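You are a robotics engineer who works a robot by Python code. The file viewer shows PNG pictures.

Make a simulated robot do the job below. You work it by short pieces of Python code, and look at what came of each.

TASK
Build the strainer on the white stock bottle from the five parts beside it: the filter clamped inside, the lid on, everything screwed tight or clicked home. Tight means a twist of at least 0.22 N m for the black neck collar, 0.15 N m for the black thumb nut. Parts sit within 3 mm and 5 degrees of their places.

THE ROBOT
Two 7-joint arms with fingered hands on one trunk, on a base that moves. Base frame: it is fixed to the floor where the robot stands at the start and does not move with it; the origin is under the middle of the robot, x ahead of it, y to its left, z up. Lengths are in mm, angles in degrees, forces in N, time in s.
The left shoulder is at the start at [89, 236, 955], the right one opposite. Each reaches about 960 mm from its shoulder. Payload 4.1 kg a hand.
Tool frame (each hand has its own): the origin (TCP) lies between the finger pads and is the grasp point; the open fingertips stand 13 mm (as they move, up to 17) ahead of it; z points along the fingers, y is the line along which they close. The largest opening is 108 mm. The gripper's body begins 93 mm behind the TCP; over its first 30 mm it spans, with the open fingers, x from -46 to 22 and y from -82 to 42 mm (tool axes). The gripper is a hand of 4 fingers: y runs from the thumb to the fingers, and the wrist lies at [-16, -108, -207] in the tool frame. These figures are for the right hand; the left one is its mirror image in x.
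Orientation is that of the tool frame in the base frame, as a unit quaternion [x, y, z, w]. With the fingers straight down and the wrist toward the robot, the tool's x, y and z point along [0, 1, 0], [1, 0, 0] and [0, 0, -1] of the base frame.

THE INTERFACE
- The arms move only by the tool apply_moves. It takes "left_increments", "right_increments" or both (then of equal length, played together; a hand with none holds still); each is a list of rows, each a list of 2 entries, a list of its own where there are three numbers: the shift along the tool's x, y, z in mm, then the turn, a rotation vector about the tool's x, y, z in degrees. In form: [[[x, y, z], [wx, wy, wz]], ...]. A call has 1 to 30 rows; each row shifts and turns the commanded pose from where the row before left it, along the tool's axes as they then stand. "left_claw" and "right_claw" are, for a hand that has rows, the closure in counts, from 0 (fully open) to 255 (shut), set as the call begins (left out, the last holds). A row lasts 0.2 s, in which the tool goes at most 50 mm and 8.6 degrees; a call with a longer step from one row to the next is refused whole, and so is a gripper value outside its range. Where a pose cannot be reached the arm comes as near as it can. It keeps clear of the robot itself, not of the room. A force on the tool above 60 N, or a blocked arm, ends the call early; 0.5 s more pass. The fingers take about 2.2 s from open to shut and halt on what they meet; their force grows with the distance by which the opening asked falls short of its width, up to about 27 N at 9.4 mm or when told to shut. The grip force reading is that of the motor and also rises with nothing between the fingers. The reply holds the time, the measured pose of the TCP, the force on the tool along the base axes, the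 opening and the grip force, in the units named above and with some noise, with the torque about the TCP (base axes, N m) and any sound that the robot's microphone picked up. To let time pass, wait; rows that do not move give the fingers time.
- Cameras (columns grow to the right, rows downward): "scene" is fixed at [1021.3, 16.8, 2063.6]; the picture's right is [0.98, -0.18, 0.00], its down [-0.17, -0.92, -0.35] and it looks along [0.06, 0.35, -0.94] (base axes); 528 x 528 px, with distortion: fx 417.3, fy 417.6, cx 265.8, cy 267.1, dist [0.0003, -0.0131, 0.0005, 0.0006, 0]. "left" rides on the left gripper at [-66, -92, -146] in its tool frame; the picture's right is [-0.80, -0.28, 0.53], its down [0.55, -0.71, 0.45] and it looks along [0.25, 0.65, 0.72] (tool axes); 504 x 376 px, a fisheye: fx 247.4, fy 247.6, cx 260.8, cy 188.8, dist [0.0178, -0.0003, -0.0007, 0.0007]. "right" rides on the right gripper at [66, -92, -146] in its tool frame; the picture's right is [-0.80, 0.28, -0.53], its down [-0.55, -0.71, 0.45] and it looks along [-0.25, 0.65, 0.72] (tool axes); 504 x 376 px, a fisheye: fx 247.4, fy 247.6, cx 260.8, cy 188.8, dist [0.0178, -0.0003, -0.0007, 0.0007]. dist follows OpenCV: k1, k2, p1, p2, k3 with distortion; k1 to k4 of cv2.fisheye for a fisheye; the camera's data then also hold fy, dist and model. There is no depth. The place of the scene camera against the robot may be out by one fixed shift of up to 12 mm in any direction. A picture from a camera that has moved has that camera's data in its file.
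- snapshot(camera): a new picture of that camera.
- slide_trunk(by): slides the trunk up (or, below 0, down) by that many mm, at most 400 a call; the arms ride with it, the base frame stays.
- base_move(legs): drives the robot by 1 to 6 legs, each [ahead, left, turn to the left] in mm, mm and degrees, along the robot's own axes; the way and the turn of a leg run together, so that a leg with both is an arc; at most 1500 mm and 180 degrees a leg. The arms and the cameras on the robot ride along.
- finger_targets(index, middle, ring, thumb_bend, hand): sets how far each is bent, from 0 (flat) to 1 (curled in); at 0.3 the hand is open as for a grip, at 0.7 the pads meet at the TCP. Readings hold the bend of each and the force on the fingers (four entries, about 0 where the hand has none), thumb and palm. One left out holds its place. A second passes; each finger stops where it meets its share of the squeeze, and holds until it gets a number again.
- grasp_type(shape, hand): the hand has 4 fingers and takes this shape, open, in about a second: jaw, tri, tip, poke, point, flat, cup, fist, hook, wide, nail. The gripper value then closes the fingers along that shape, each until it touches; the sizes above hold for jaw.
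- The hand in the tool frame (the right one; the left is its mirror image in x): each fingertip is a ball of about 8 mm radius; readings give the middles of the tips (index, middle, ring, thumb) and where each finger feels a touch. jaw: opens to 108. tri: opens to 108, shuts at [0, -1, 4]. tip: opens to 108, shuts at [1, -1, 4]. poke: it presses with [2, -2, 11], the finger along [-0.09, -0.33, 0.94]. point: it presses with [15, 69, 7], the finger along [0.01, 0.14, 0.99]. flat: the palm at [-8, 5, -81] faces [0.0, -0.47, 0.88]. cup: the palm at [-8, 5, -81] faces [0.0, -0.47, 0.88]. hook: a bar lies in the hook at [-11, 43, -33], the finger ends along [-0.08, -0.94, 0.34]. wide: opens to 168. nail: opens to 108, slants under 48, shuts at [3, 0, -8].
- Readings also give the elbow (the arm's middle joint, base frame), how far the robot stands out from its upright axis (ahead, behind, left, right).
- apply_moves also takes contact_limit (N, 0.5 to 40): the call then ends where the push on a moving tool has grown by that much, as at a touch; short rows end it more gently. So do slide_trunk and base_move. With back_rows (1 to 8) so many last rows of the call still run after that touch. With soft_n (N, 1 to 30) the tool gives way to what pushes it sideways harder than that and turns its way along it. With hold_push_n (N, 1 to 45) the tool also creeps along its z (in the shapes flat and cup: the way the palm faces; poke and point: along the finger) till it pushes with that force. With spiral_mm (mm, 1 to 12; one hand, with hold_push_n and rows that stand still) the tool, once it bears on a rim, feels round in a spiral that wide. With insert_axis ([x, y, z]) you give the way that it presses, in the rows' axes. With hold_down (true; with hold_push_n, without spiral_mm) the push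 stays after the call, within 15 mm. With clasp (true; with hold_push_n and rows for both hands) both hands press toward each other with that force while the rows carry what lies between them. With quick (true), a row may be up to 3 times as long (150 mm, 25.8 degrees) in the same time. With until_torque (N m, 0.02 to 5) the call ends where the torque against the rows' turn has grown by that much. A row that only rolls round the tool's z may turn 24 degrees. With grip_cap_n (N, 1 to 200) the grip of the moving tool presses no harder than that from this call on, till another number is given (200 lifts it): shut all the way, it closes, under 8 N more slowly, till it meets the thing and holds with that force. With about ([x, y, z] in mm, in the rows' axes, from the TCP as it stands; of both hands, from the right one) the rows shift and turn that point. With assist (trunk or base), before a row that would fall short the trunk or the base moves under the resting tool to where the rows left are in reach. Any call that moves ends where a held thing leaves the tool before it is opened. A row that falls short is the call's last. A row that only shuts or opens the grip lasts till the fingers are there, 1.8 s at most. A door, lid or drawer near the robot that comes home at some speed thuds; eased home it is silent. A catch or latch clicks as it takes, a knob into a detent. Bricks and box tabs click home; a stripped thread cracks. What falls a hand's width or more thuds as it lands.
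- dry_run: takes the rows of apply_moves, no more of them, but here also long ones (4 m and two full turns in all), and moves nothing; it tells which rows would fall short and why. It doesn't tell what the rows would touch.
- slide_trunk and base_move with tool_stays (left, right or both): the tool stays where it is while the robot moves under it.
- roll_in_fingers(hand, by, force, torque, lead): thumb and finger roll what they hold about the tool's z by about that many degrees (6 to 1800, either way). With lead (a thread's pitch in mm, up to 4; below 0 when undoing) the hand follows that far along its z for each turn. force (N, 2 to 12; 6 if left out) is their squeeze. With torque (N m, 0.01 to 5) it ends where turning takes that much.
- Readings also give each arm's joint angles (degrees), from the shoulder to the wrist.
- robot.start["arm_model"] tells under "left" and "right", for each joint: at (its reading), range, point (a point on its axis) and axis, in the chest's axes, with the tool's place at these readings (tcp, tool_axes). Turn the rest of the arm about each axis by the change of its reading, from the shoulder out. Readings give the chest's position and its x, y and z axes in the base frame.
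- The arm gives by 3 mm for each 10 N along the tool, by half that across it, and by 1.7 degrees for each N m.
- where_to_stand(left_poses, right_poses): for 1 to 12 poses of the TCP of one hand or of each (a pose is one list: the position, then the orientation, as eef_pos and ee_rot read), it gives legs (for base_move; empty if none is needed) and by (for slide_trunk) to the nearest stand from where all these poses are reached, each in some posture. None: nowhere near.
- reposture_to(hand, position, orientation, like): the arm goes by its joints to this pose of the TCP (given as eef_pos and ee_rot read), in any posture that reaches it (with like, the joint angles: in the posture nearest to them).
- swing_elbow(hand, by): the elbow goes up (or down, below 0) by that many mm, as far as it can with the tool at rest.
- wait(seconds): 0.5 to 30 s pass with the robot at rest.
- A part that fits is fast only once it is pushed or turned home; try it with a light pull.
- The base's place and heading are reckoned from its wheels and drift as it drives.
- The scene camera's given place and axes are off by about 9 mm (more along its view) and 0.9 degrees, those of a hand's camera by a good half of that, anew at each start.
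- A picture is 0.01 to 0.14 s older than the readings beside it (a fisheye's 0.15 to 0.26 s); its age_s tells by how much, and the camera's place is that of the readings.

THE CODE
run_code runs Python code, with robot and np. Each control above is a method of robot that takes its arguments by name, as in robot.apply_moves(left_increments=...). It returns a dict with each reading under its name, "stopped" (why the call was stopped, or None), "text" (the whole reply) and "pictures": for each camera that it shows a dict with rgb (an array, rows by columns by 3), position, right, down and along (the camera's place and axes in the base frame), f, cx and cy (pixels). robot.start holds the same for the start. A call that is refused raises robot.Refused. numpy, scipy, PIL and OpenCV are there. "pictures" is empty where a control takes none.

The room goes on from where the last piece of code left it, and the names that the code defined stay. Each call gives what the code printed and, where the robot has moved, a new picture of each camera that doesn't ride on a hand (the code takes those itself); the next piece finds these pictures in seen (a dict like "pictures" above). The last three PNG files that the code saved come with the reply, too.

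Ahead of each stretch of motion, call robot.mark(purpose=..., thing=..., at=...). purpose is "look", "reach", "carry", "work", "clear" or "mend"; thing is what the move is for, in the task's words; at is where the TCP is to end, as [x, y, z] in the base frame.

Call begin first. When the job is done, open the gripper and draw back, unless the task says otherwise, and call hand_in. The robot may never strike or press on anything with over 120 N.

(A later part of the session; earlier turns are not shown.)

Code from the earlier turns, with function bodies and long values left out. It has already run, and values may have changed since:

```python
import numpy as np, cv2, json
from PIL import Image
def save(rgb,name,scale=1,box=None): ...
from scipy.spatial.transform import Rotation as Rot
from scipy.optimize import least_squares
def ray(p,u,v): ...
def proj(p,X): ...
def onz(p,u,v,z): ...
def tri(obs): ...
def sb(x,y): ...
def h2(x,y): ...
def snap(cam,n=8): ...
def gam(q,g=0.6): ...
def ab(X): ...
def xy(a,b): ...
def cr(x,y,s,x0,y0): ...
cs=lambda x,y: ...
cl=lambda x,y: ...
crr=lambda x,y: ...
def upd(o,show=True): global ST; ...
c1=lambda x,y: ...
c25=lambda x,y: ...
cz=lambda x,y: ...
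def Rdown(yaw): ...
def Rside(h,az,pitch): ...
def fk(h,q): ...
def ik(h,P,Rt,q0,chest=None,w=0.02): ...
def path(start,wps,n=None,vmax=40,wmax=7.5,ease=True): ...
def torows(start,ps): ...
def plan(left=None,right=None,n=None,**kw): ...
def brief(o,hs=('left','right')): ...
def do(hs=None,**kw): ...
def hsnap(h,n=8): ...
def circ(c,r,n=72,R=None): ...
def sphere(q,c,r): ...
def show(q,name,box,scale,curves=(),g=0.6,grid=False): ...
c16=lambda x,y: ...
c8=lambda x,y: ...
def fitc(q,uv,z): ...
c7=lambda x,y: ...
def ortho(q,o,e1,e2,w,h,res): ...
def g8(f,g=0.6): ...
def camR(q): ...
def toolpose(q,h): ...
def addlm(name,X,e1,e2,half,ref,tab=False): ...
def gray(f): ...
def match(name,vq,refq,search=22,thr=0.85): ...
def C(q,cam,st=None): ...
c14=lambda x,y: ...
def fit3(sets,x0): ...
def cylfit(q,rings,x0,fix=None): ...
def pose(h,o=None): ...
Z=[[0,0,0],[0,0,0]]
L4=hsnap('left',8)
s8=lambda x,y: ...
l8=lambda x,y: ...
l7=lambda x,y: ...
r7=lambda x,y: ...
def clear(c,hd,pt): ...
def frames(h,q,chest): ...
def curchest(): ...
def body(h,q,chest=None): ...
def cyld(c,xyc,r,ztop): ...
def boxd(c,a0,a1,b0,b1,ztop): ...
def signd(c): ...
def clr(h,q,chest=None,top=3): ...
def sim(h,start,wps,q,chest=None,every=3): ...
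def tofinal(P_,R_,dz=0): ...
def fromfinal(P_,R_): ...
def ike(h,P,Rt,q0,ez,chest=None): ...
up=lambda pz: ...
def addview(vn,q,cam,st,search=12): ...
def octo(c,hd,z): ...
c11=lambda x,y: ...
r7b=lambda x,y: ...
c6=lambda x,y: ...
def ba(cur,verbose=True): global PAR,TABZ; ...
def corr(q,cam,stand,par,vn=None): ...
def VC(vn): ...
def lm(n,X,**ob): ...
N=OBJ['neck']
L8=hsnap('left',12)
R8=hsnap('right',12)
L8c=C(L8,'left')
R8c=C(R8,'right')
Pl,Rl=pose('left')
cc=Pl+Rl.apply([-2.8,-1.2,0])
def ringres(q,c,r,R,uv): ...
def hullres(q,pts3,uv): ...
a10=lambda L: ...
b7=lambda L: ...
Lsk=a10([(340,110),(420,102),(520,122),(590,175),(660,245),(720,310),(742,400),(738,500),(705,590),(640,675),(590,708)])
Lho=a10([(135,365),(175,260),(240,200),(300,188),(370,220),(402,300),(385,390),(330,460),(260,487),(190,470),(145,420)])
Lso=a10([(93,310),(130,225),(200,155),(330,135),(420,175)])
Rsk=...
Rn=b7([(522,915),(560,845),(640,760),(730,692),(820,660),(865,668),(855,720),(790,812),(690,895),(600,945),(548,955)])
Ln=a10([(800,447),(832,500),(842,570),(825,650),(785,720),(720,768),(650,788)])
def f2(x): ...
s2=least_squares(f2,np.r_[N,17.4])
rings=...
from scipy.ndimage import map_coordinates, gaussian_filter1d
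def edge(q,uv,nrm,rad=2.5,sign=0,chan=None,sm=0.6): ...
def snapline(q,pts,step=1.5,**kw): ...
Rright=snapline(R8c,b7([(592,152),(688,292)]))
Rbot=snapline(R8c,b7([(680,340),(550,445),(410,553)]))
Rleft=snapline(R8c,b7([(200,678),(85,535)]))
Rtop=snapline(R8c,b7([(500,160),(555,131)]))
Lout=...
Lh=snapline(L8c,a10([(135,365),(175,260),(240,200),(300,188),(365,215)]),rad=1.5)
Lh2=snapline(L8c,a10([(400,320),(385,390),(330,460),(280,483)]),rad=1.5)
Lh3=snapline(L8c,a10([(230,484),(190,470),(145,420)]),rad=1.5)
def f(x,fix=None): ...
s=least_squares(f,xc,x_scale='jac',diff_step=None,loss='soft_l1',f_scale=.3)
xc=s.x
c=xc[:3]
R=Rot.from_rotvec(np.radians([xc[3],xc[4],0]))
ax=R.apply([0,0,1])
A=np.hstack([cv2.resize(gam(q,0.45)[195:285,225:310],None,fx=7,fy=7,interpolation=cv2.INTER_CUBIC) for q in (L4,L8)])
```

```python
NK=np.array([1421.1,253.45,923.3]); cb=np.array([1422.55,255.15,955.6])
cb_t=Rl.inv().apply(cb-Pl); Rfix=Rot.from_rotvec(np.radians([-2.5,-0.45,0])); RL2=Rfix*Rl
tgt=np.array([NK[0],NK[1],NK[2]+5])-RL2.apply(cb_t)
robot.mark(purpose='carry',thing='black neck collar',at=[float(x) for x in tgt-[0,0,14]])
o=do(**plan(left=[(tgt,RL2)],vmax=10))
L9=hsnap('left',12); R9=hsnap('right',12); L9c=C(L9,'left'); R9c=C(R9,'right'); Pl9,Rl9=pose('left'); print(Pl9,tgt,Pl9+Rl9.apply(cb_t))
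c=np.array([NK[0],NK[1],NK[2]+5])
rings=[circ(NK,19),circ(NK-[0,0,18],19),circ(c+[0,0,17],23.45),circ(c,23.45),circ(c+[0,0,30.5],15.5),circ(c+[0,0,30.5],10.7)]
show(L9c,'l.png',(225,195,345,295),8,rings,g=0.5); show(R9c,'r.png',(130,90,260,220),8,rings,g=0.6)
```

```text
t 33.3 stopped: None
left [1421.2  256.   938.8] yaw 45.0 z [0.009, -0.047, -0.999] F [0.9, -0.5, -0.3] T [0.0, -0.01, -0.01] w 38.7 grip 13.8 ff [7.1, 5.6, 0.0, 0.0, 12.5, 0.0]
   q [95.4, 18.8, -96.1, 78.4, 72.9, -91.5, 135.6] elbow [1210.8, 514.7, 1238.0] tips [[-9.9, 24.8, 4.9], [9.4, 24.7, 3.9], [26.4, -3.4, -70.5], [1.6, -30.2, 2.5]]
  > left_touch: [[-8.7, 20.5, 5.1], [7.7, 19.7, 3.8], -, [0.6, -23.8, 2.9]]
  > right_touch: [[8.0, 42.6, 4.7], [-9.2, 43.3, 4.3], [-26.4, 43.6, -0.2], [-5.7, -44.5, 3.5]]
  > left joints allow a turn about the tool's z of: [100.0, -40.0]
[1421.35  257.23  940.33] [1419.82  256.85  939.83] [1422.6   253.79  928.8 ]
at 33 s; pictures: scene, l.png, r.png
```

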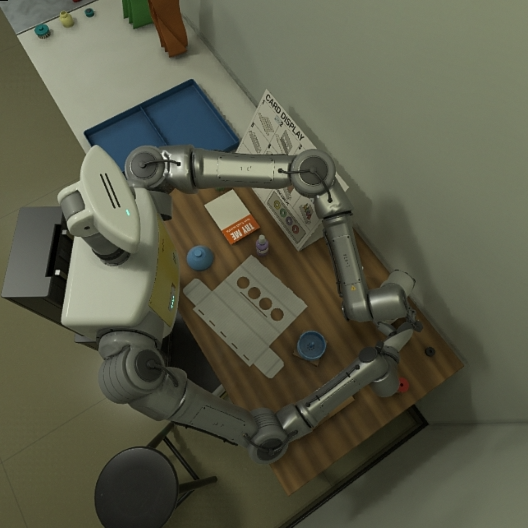

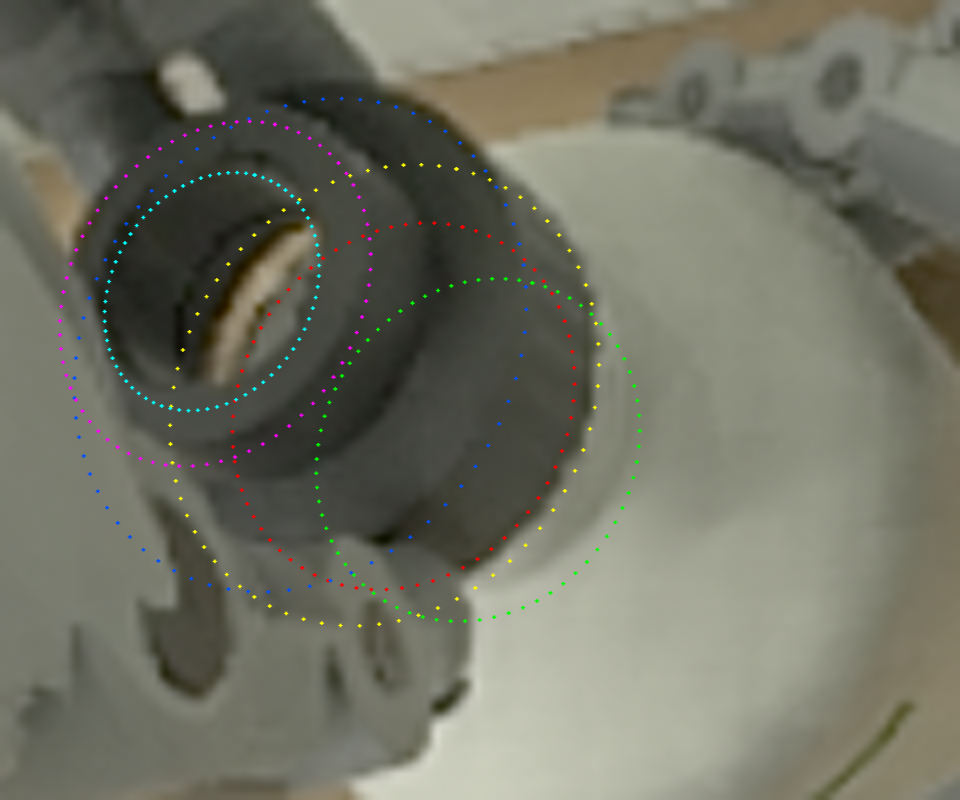

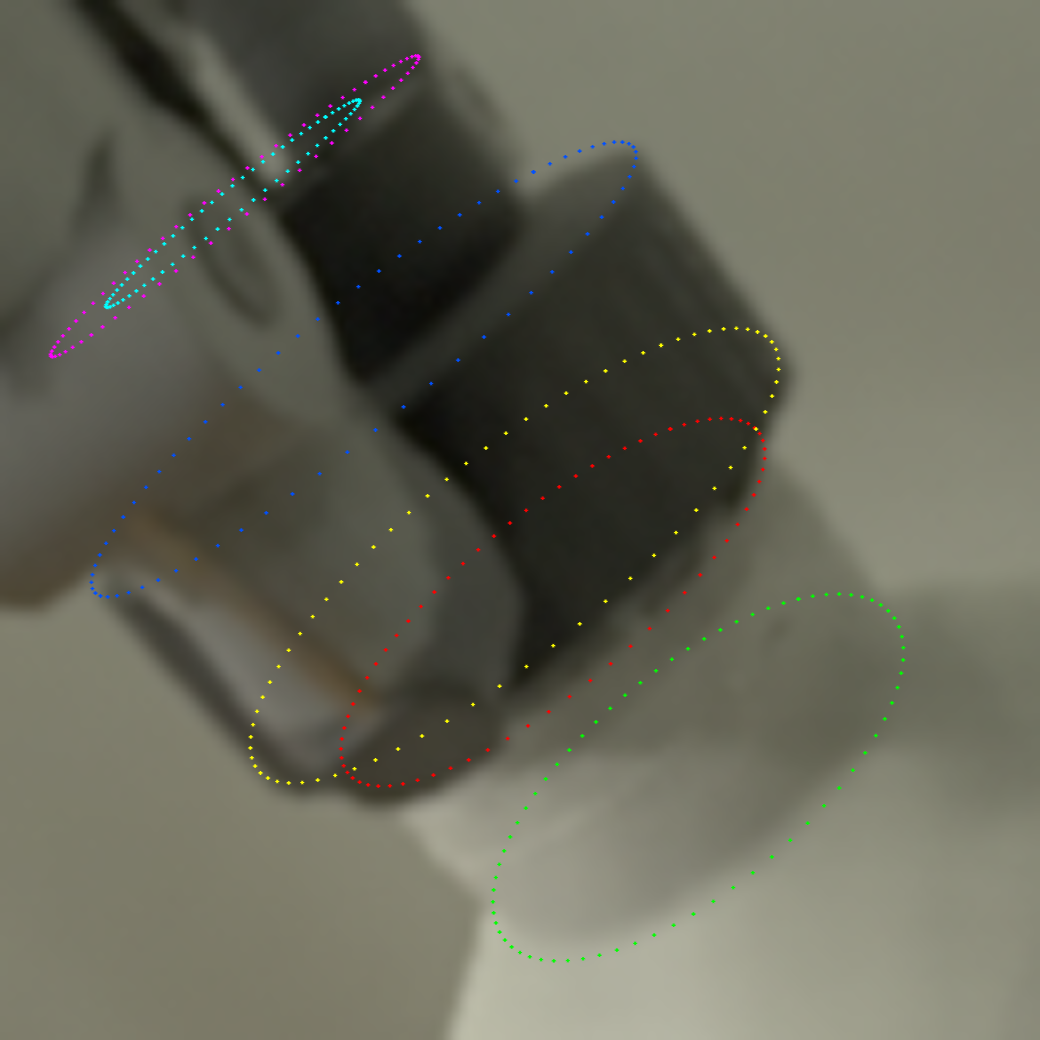

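```python
def rel(h,dp,n,R=None):
    R=pose(h)[1] if R is None else R
    v=R.inv().apply(np.array(dp,float)/n); return [[[float(x) for x in v],[0,0,0]] for i in range(n)]
o=do(hs=['left','right'],left_increments=rel('left',[-0.4,0,-20],10),contact_limit=4)
L10=hsnap('left',8); R10=hsnap('right',8); L10c=C(L10,'left'); R10c=C(R10,'right'); P10,Rl10=pose('left'); print(P10,P10+Rl10.apply(cb_t))
c=np.array([NK[0],NK[1],(P10+Rl10.apply(cb_t))[2]-1])
rings=[circ(NK,19),circ(NK-[0,0,18],19),circ(c+[0,0,17],23.45),circ(c,23.45),circ(c+[0,0,30.5],15.5)]
show(R10c,'r.png',(130,90,260,220),8,rings,g=0.6)
```

```text
t 34.6 stopped: stopped in row 4 (left hand): the force on the tool changed by as much as was asked; the commanded pose now lies on the row's line, as far along as the tool got
left [1420.4  256.5  937.9] yaw 45.1 z [0.008, -0.044, -0.999] F [-0.2, 0.6, 1.4] T [0.03, -0.03, -0.02] w 38.0 grip 13.4 ff [7.2, 5.8, 0.1, 0.0, 12.4, 0.0]
   q [95.1, 18.7, -96.1, 78.4, 72.6, -91.6, 135.8] elbow [1206.9, 513.0, 1236.1] tips [[-9.9, 24.8, 4.9], [9.4, 24.7, 3.9], [26.4, -3.4, -70.5], [1.6, -30.2, 2.5]]
right [1422.8  257.3  854.9] yaw 4.9 z [-0.076, 0.903, -0.423] F [0.8, -0.5, 1.1] T [0.03, -0.03, -0.02] w 84.7 grip 13.7 ff [6.8, 3.8, 2.8, 0.0, 13.5, 0.0]
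   q [40.3, 27.0, -32.8, 78.3, 89.9, -41.1, 24.8] elbow [992.5, -23.0, 951.1] tips [[8.1, 49.2, 5.3], [-9.6, 48.8, 4.0], [-27.8, 48.9, -0.7], [-5.1, -49.5, 2.5]]
  > left_touch: [[-9.5, 21.5, 4.9], [6.2, 20.2, 4.1], -, [1.3, -24.0, 3.9]]
  > right_touch: [[8.0, 43.2, 5.4], [-8.4, 43.1, 3.4], [-26.7, 43.9, -0.1], [-6.4, -44.4, 2.7]]
  > left joints allow a turn about the tool's z of: [100.0, -40.0]
  > stopped in row 4 (left hand): the force on the tool changed by as much as was asked; the commanded pose now lies on the row's line, as far along as the tool got
[1420.62  256.94  937.39] [1421.87  253.52  925.86]
at 35 s; pictures: scene, r.png
```

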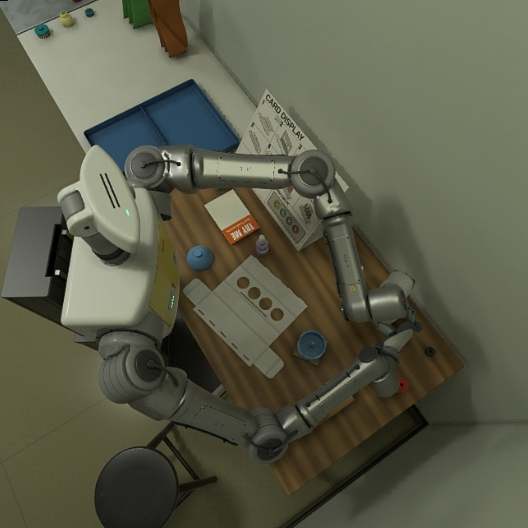

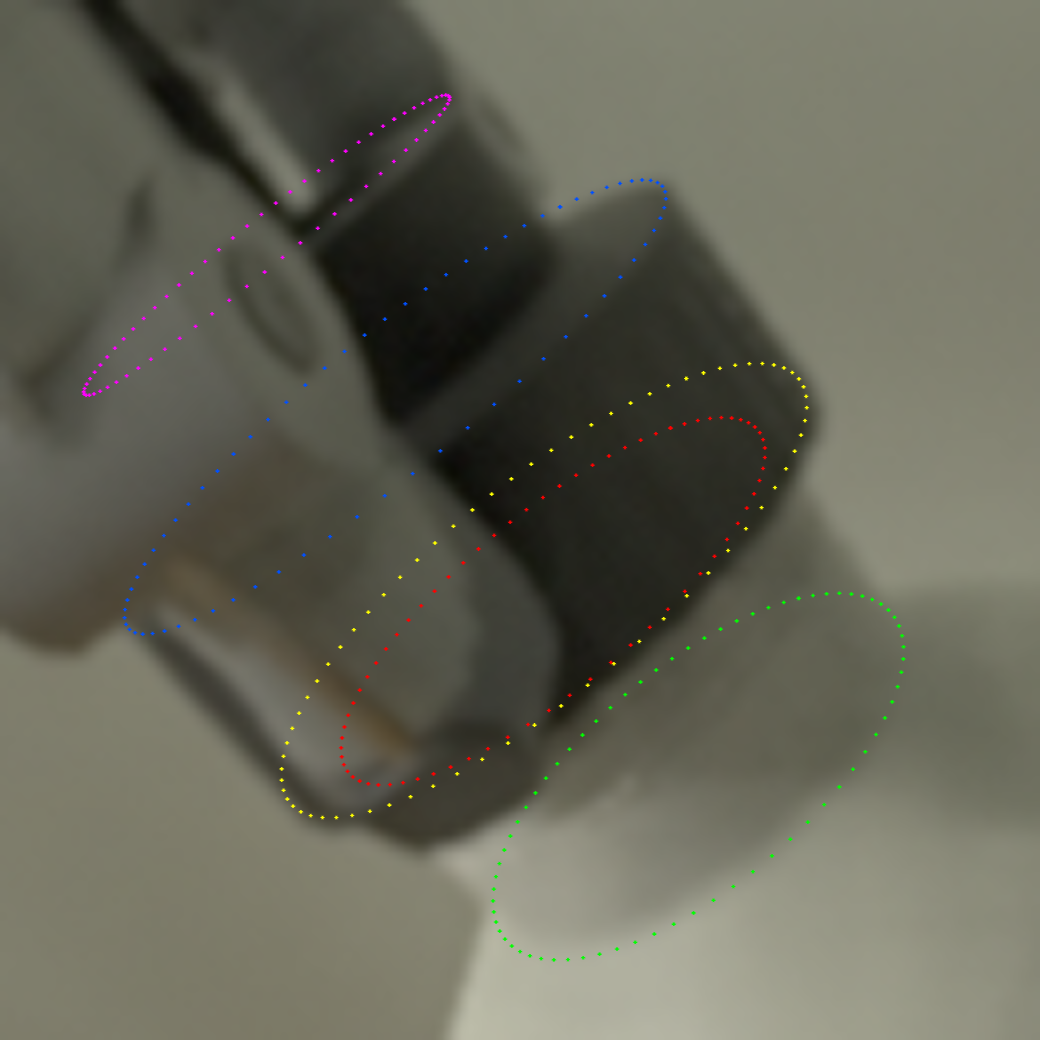

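```python
dn=[float(x) for x in Rl10.inv().apply([0,0,-1])]
o=do(hs=['left','right'],left_increments=[Z]*3,hold_push_n=7,spiral_mm=3,insert_axis=dn)
L11=hsnap('left',8); R11=hsnap('right',8); L11c=C(L11,'left'); R11c=C(R11,'right'); P11,Rl11=pose('left'); print(P11,P11+Rl11.apply(cb_t))
c=np.array([NK[0],NK[1],(P11+Rl11.apply(cb_t))[2]-1])
rings=[circ(NK,19),circ(NK-[0,0,18],19),circ(c+[0,0,17],23.45),circ(c,23.45),circ(c+[0,0,30.5],15.5),circ(c+[0,0,30.5],10.7)]
show(R11c,'r.png',(130,90,260,220),8,rings,g=0.6); show(L11c,'l.png',(225,195,345,295),8,rings,g=0.5)
```

```text
t 39.7 stopped: stopped in row 3 (left hand): it sank and bears again, or is held from two sides; the commanded pose is now the measured one
left [1422.   255.9  929.1] yaw 44.9 z [0.018, -0.029, -0.999] F [-2.0, 0.6, 1.1] T [0.02, -0.03, -0.02] w 38.6 grip 13.4 ff [7.3, 5.5, 0.0, 0.0, 12.7, 0.0]
   q [94.3, 18.0, -96.4, 77.7, 71.4, -92.0, 135.8] elbow [1208.8, 511.4, 1229.7] tips [[-9.9, 24.8, 4.9], [9.4, 24.7, 3.9], [26.4, -3.4, -70.5], [1.6, -30.2, 2.5]]
right [1423.2  257.2  854.8] yaw 4.9 z [-0.077, 0.902, -0.425] F [-0.3, 0.0, 0.2] T [0.0, 0.01, -0.01] w 83.1 grip 14.1 ff [6.9, 3.9, 2.6, 0.1, 12.7, 0.0]
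   q [40.4, 27.0, -32.8, 78.2, 89.9, -41.2, 24.9] elbow [990.8, -25.2, 949.3] tips [[8.7, 47.4, 3.6], [-9.6, 48.8, 4.0], [-27.8, 48.9, -0.7], [-5.1, -49.5, 2.5]]
  > left_mean force: [-0.48, -0.15, 3.86]
  > left_touch: [[-9.0, 21.5, 4.3], [7.5, 20.7, 3.8], -, [0.8, -25.4, 2.5]]
  > right_mean force: [0.51, -0.18, -0.03]
  > right_touch: [[9.0, 42.6, 3.8], [-8.8, 42.3, 4.3], [-27.6, 43.1, -0.2], [-5.7, -44.0, 2.5]]
  > left joints allow a turn about the tool's z of: [100.0, -40.0]
  > the left tool went since the first touch: [2.1, 0.9, -6.7]
  > stopped in row 3 (left hand): it sank and bears again, or is held from two sides; the commanded pose is now the measured one
[1420.75  257.45  929.68] [1422.15  254.2   918.12]
at 40 s; pictures: scene, r.png, l.png
```

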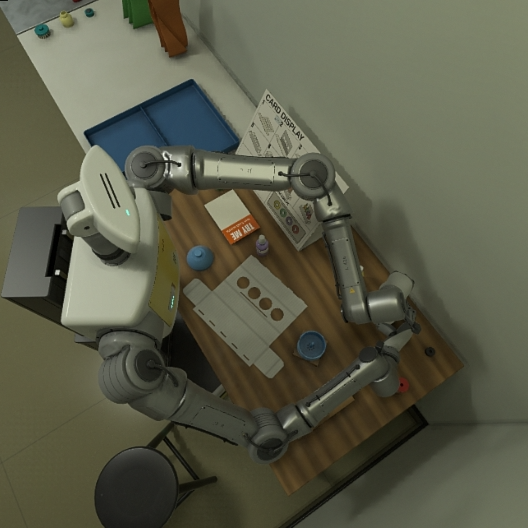

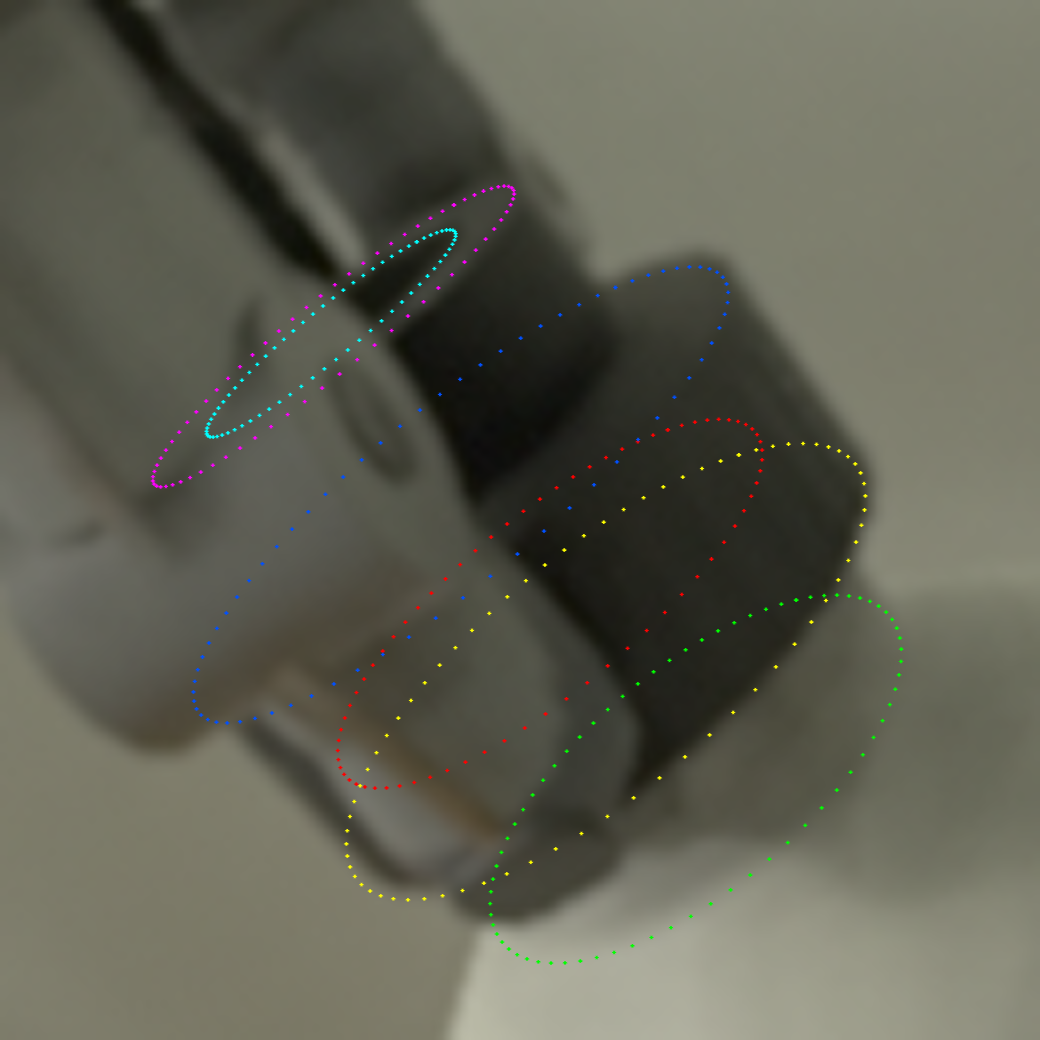

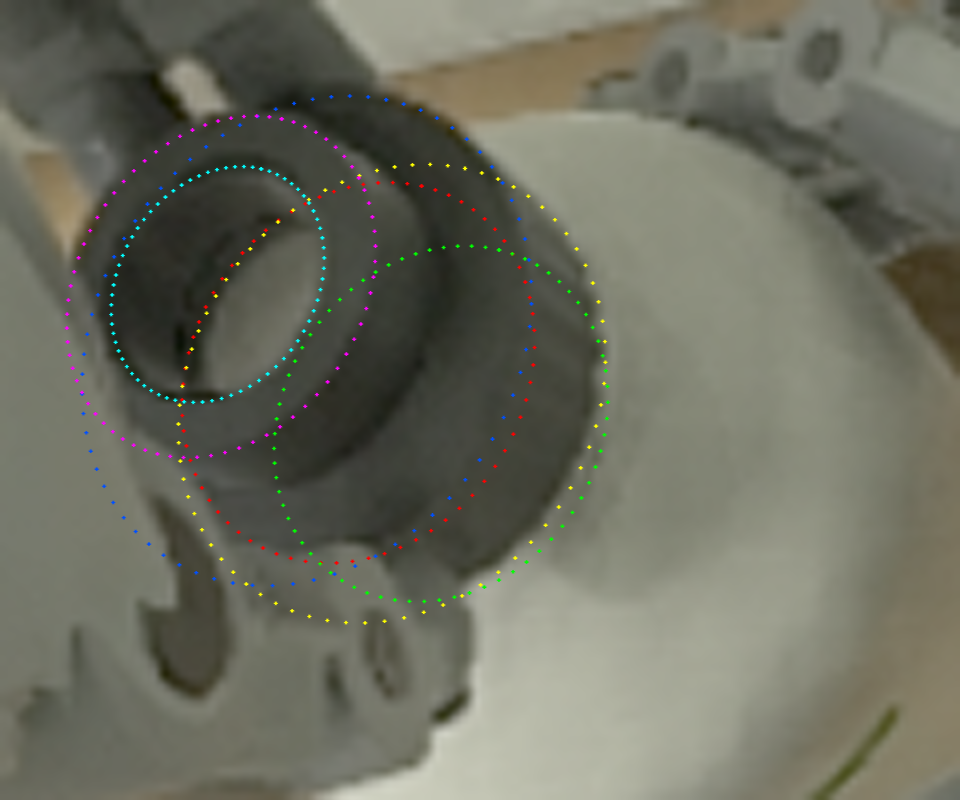

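```python
def turnrows(h,deg,step=8.0):
    R=pose(h)[1]; ax=R.inv().apply([0,0,-1.]); n=int(np.ceil(abs(deg)/step)); return [[[0,0,0],[float(x) for x in ax*deg/n]] for i in range(n)],[float(x) for x in ax]
rows,ax=turnrows('left',108)
print(robot.dry_run(left_increments=rows)['text'])
robot.mark(purpose='work',thing='black neck collar',at=[float(x) for x in P11])
o=do(hs=['left','right'],left_increments=rows,about=[float(x) for x in cb_t],hold_push_n=5,insert_axis=ax,until_torque=0.14)
def collarpic():
    global Lq,Rq
    Lq=C(hsnap('left',8),'left'); Rq=C(hsnap('right',8),'right'); P,R=pose('left'); print(P,P+R.apply(cb_t))
    c=np.array([NK[0],NK[1],918.])
    rings=[circ(NK,19),circ(NK-[0,0,18],19),circ(c+[0,0,17],23.45),circ(c,23.45),circ(c+[0,0,30.5],15.5),circ(c+[0,0,30.5],10.7)]
    show(Rq,'r.png',(130,90,260,220),7,rings,g=0.6); save(gam(Lq),'l.png',2)
collarpic()
```

```text
every row is in reach
left fingertips at the last pose, as now bent (base frame): [[1424.0, 229.0, 924.0], [1440.0, 239.0, 925.0], [1446.0, 274.0, 999.0], [1409.0, 285.0, 926.0]]
t 43.0 stopped: None
left [1426.   255.1  927.9] yaw -63.0 z [-0.03, -0.013, -0.999] F [-3.5, 0.4, 4.2] T [0.01, 0.05, 0.03] w 39.9 grip 14.1 ff [7.1, 4.6, 0.1, 0.1, 13.0, 0.1]
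   q [92.2, 36.9, -98.4, 86.9, 88.7, -30.5, 19.9] elbow [1218.7, 638.6, 1251.2] tips [[-10.2, 26.8, 3.6], [9.4, 24.7, 3.9], [26.4, -3.4, -70.5], [1.6, -30.2, 2.5]]
right [1423.3  257.5  854.9] yaw 4.8 z [-0.075, 0.903, -0.423] F [2.2, -0.2, 0.3] T [-0.03, 0.0, -0.03] w 84.5 grip 13.9 ff [7.3, 4.7, 2.8, 0.0, 12.0, 0.1]
   q [40.4, 27.0, -32.8, 78.1, 89.9, -41.1, 24.8] elbow [990.8, -25.2, 949.3] tips [[8.3, 49.0, 3.5], [-9.6, 48.8, 4.0], [-28.2, 48.6, -0.4], [-6.2, -49.0, 2.9]]
  > left_touch: [[-9.1, 20.9, 3.6], [6.9, 19.2, 4.7], -, [2.4, -24.6, 2.0]]
  > right_touch: [[7.4, 43.5, 4.2], [-8.7, 44.4, 3.2], [-26.0, 44.3, -0.4], [-6.2, -44.2, 2.8]]
  > left joints allow a turn about the tool's z of: [0.0, 0.0]
[1427.19  255.45  928.36] [1423.71  255.07  916.78]
at 43 s; pictures: scene, r.png, l.png
```

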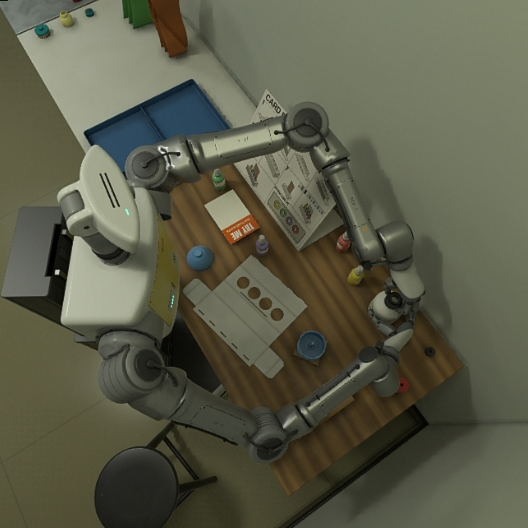

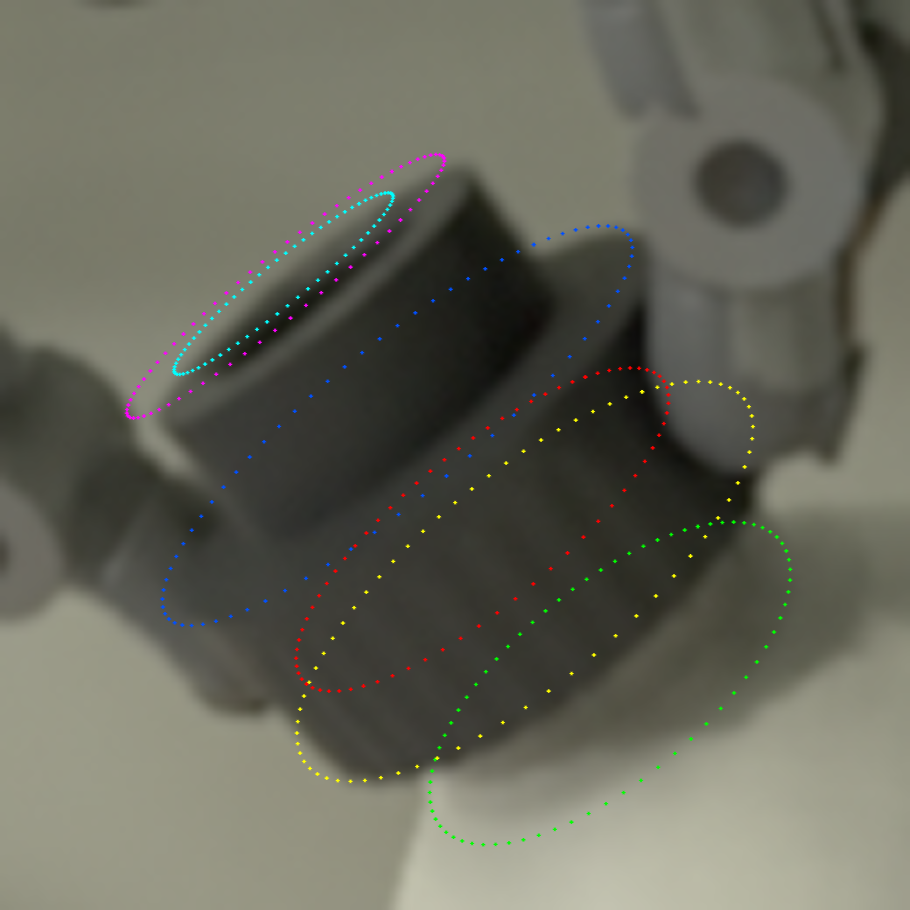

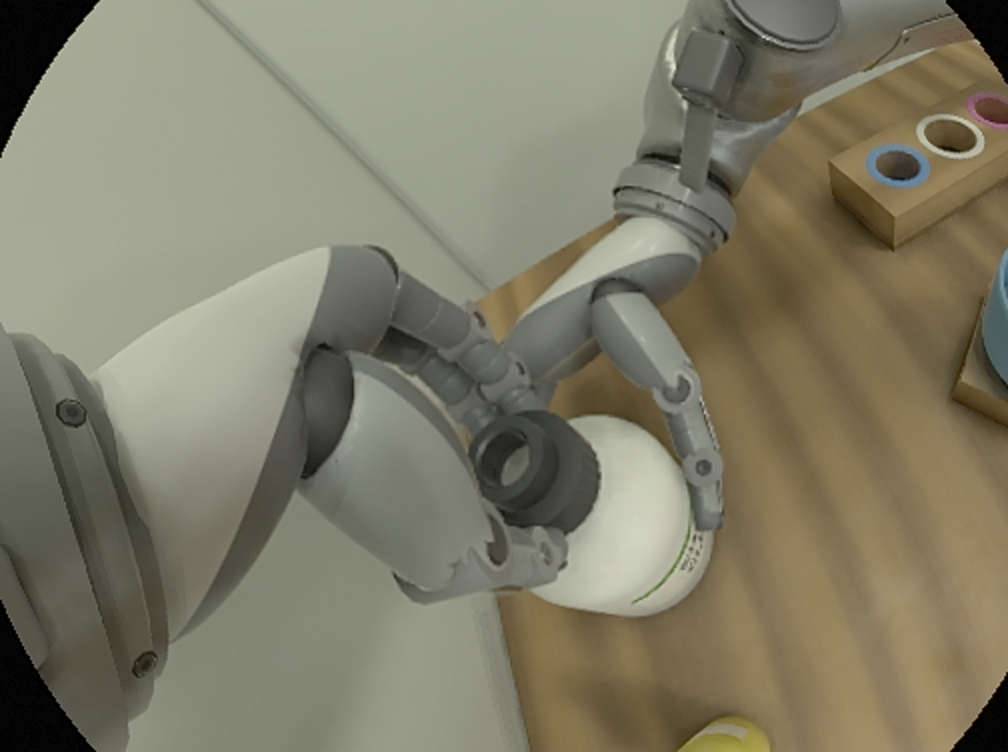

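```python
AX=np.array([1421.7,254.1])
def yawof(R): M=R.as_matrix(); return np.degrees(np.arctan2(M[1,1],M[0,1]))
def back(h,axis,z,yaw1,claw):
    P,R=pose(h); y0=yawof(R); r1=torows((P,R),[(np.array([axis[0],axis[1],z]),Rdown(y0+4))])
    d=yaw1-y0-4; n=int(np.ceil(abs(d)/20)); rows=[Z]+r1+[[[0,0,0],[0,0,float(-d/n)]] for i in range(n)]
    return do(**{h+'_increments':rows,h+'_claw':claw})
o=back('left',AX,927.5,45,115)
P,R=pose('left'); print(P,R.apply([0,0,1]))
collarpic()
```

```text
t 47.1 stopped: None
left [1420.7  252.9  924.8] yaw 44.7 z [-0.004, -0.0, -1.0] F [0.2, -0.7, 0.4] T [-0.01, 0.01, -0.02] w 58.8 grip 0.1 ff [0.0, 0.1, 0.0, 0.0, 0.1, 0.0]
   q [91.2, 16.1, -91.8, 74.2, 68.1, -96.3, 131.9] elbow [1205.7, 503.8, 1208.0] tips [[-9.0, 36.8, 3.8], [8.7, 37.8, 4.2], [27.4, -7.7, -60.2], [3.8, -38.0, 2.9]]
  > right_touch: [[8.7, 42.9, 4.7], [-9.3, 42.3, 3.9], [-27.2, 43.6, -0.2], [-5.9, -44.3, 3.3]]
  > left joints allow a turn about the tool's z of: [110.0, -40.0]
[1420.44  254.81  927.64] [-0. -0. -1.]
[1420.44  254.81  927.64] [1421.55  251.87  915.97]
at 47 s; pictures: scene, r.png, l.png
```

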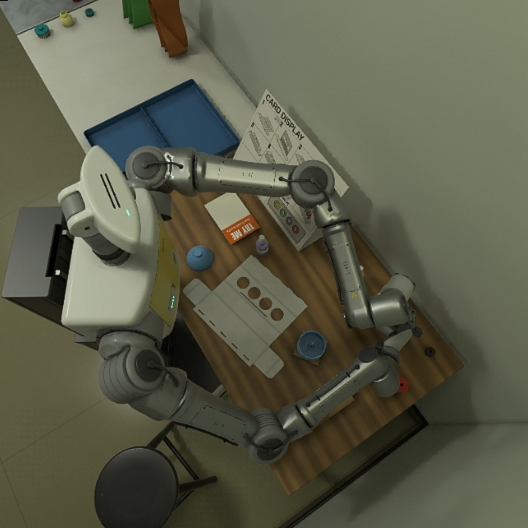

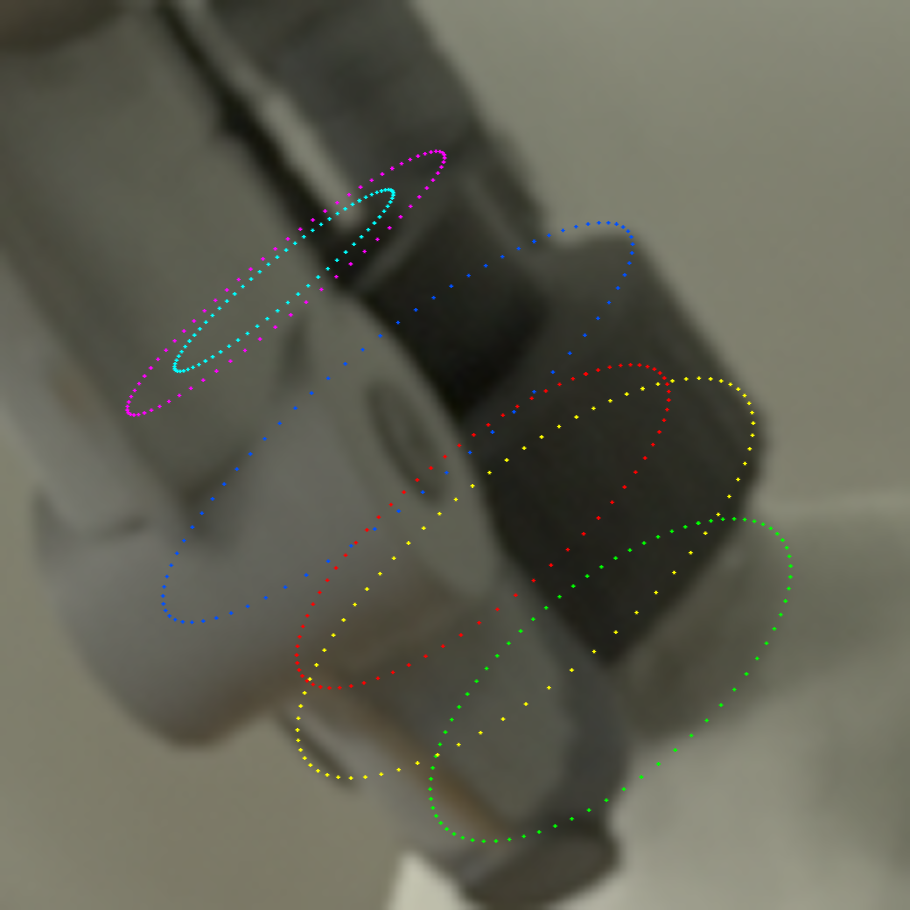

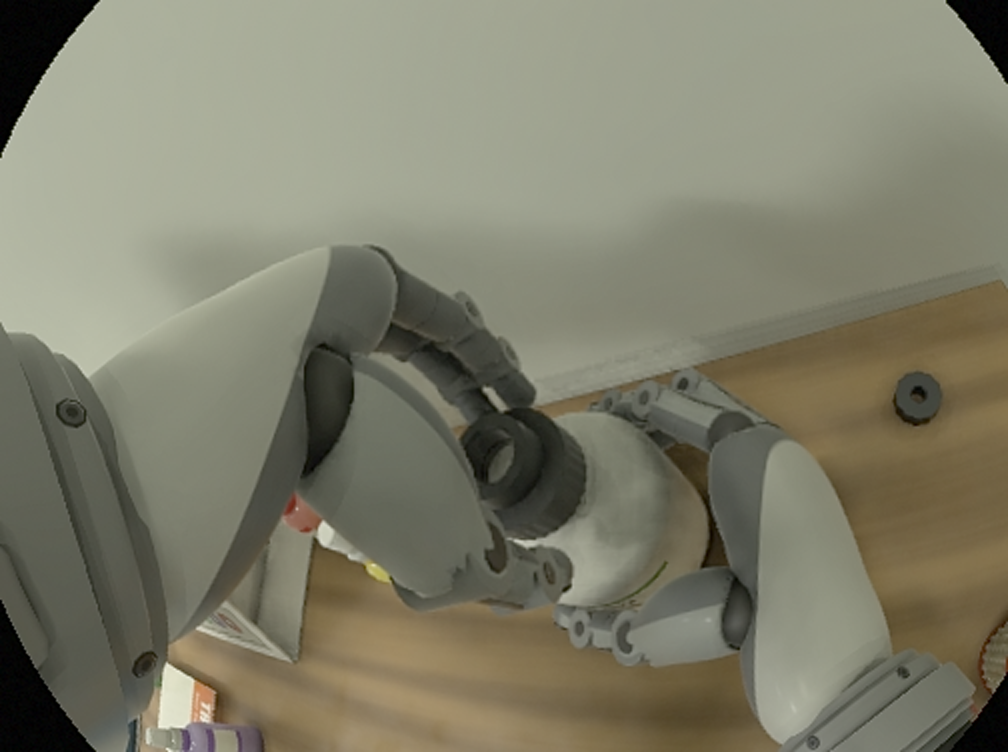

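```python
def stroke(h,deg,cap,push,tq,step=8.0,hs=('left','right')):
    n=int(np.ceil(deg/step)); rows=[Z]+[[[0,0,0],[0,0,float(deg/n)]] for i in range(n)]
    return do(hs=list(hs),**{h+'_increments':rows,h+'_claw':255},grip_cap_n=cap,hold_push_n=push,until_torque=tq)
o=stroke('left',108,13,4,0.14)
collarpic()
```

```text
t 51.8 stopped: None
left [1421.7  254.3  923.5] yaw -63.0 z [0.0, -0.002, -1.0] F [-0.8, 1.0, 2.8] T [0.05, -0.01, 0.04] w 40.6 grip 13.3 ff [5.0, 6.0, 0.0, 0.0, 12.1, 0.0]
   q [89.4, 37.4, -95.1, 89.0, 80.6, -33.2, 24.0] elbow [1219.3, 646.9, 1233.9] tips [[-10.0, 27.7, 4.0], [9.6, 28.2, 4.4], [26.8, -4.1, -70.5], [2.0, -28.9, 3.3]]
right [1423.1  257.4  854.7] yaw 4.8 z [-0.075, 0.903, -0.423] F [-0.1, -0.3, 1.0] T [-0.01, -0.02, -0.05] w 82.5 grip 14.0 ff [6.6, 3.8, 2.1, 0.0, 12.6, 0.1]
   q [40.4, 27.2, -32.9, 78.4, 89.8, -41.1, 25.1] elbow [992.6, -26.5, 947.7] tips [[8.3, 47.9, 4.2], [-9.6, 48.8, 4.0], [-28.2, 48.6, -0.4], [-6.2, -49.5, 3.1]]
  > left_touch: [[-6.8, 22.6, 4.0], [8.0, 22.6, 3.8], -, [3.4, -23.1, 3.3]]
  > right_touch: [[8.2, 42.4, 3.7], [-9.3, 43.4, 4.2], [-26.8, 43.8, -0.4], [-6.0, -43.8, 3.2]]
  > left joints allow a turn about the tool's z of: [60.0, -140.0]
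[1421.48  254.2   923.57] [1418.33  253.98  911.9 ]
at 52 s; pictures: scene, r.png, l.png
```

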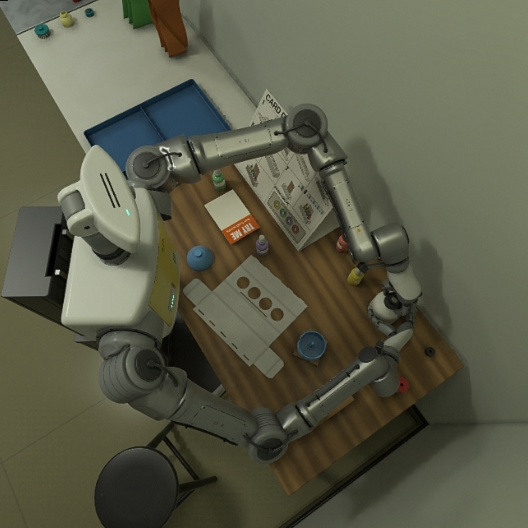

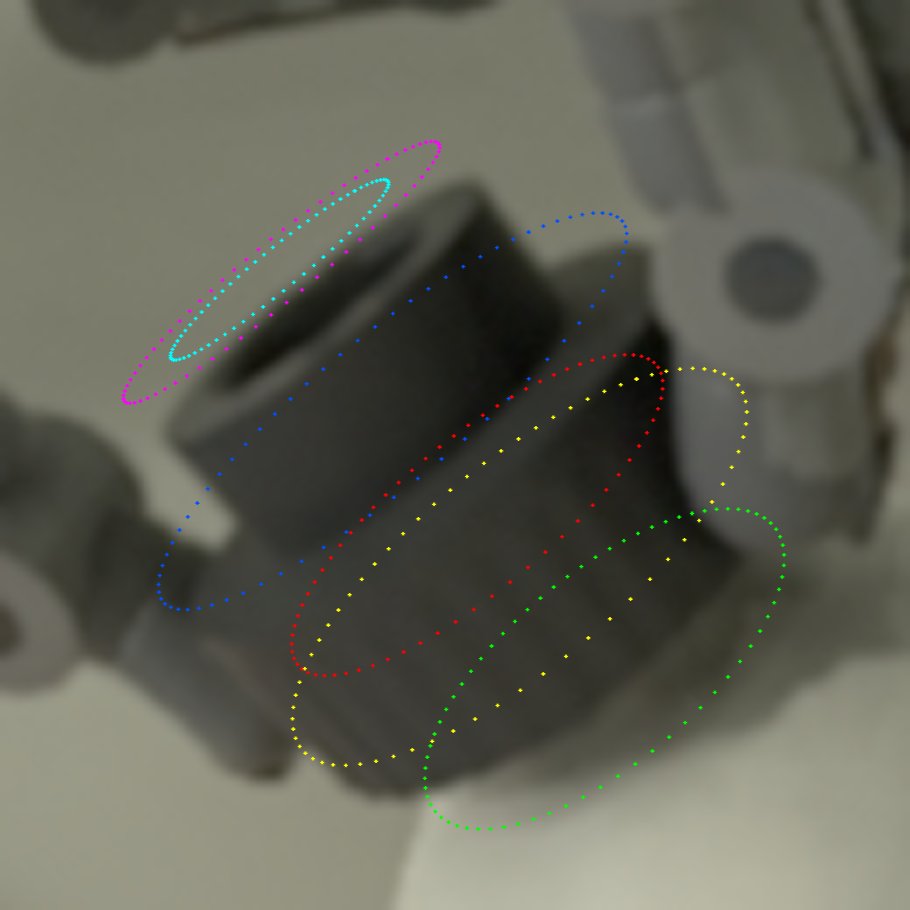

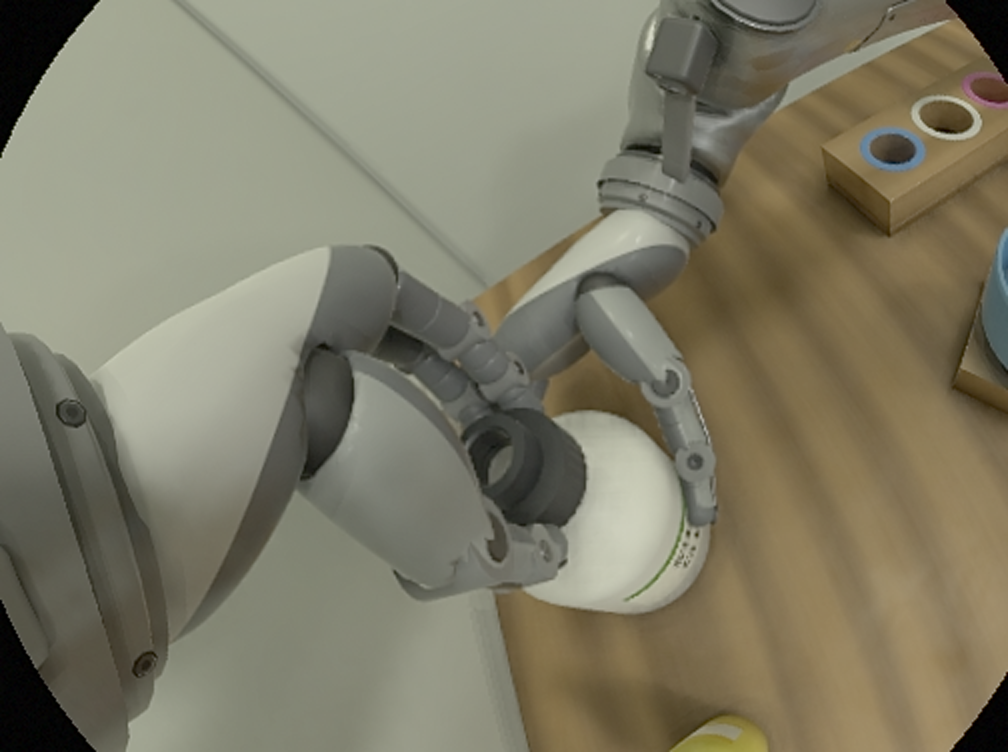

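```python
def rollback(h,deg,claw,dz=0):
    n=int(np.ceil(deg/20)); rows=[Z]+[[[0,0,float(-dz/n)],[0,0,float(-deg/n)]] for i in range(n)]
    return do(**{h+'_increments':rows,h+'_claw':claw})
o=rollback('left',108,115)
o=stroke('left',108,13,4,0.14)
collarpic()
```

```text
t 54.7 stopped: None
left [1421.7  251.7  922.2] yaw 45.0 z [0.0, 0.0, -1.0] F [-1.1, 0.7, -0.7] T [-0.01, -0.02, 0.02] w 59.3 grip 0.1 ff [0.0, 0.0, 0.0, 0.1, 0.1, 0.1]
   q [87.4, 15.6, -86.3, 73.8, 62.4, -100.3, 130.2] elbow [1205.7, 506.8, 1178.6] tips [[-9.5, 36.5, 3.8], [9.8, 37.4, 3.7], [27.3, -8.0, -59.7], [3.5, -38.5, 2.9]]
  > right_touch: [[8.1, 42.6, 4.0], [-8.7, 42.8, 4.1], [-26.8, 43.0, -0.1], [-6.3, -43.8, 3.2]]
  > left joints allow a turn about the tool's z of: [110.0, -40.0]
t 59.6 stopped: None
left [1421.9  253.6  919.6] yaw -63.2 z [0.001, 0.002, -1.0] F [1.3, 0.5, 2.2] T [-0.03, 0.0, 0.03] w 40.7 grip 13.1 ff [6.0, 6.6, 0.0, 0.0, 12.1, 0.1]
   q [85.5, 37.4, -89.3, 88.9, 77.7, -37.7, 22.7] elbow [1217.2, 649.4, 1211.3] tips [[-10.0, 27.1, 3.9], [9.8, 26.9, 3.9], [26.9, -4.1, -70.6], [1.7, -28.8, 2.8]]
right [1423.   257.5  854.8] yaw 4.9 z [-0.077, 0.902, -0.425] F [-2.2, -2.0, 0.0] T [-0.03, 0.0, -0.04] w 83.0 grip 14.2 ff [5.9, 3.5, 2.2, 0.1, 12.6, 0.0]
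   q [40.4, 27.3, -32.9, 78.6, 89.7, -41.1, 25.5] elbow [993.0, -26.7, 949.8] tips [[9.4, 47.7, 4.2], [-9.6, 48.8, 4.0], [-28.2, 48.6, -0.4], [-6.2, -49.5, 3.1]]
  > left_touch: [[-7.9, 22.9, 4.0], [8.4, 21.3, 4.0], -, [0.8, -24.0, 2.8]]
  > right_touch: [[9.2, 42.5, 5.0], [-8.8, 43.7, 4.3], [-27.2, 42.8, -0.6], [-6.5, -43.8, 3.0]]
  > left joints allow a turn about the tool's z of: [60.0, -140.0]
[1422.53  254.12  920.94] [1419.44  253.91  909.26]
at 60 s; pictures: scene, r.png, l.png
```

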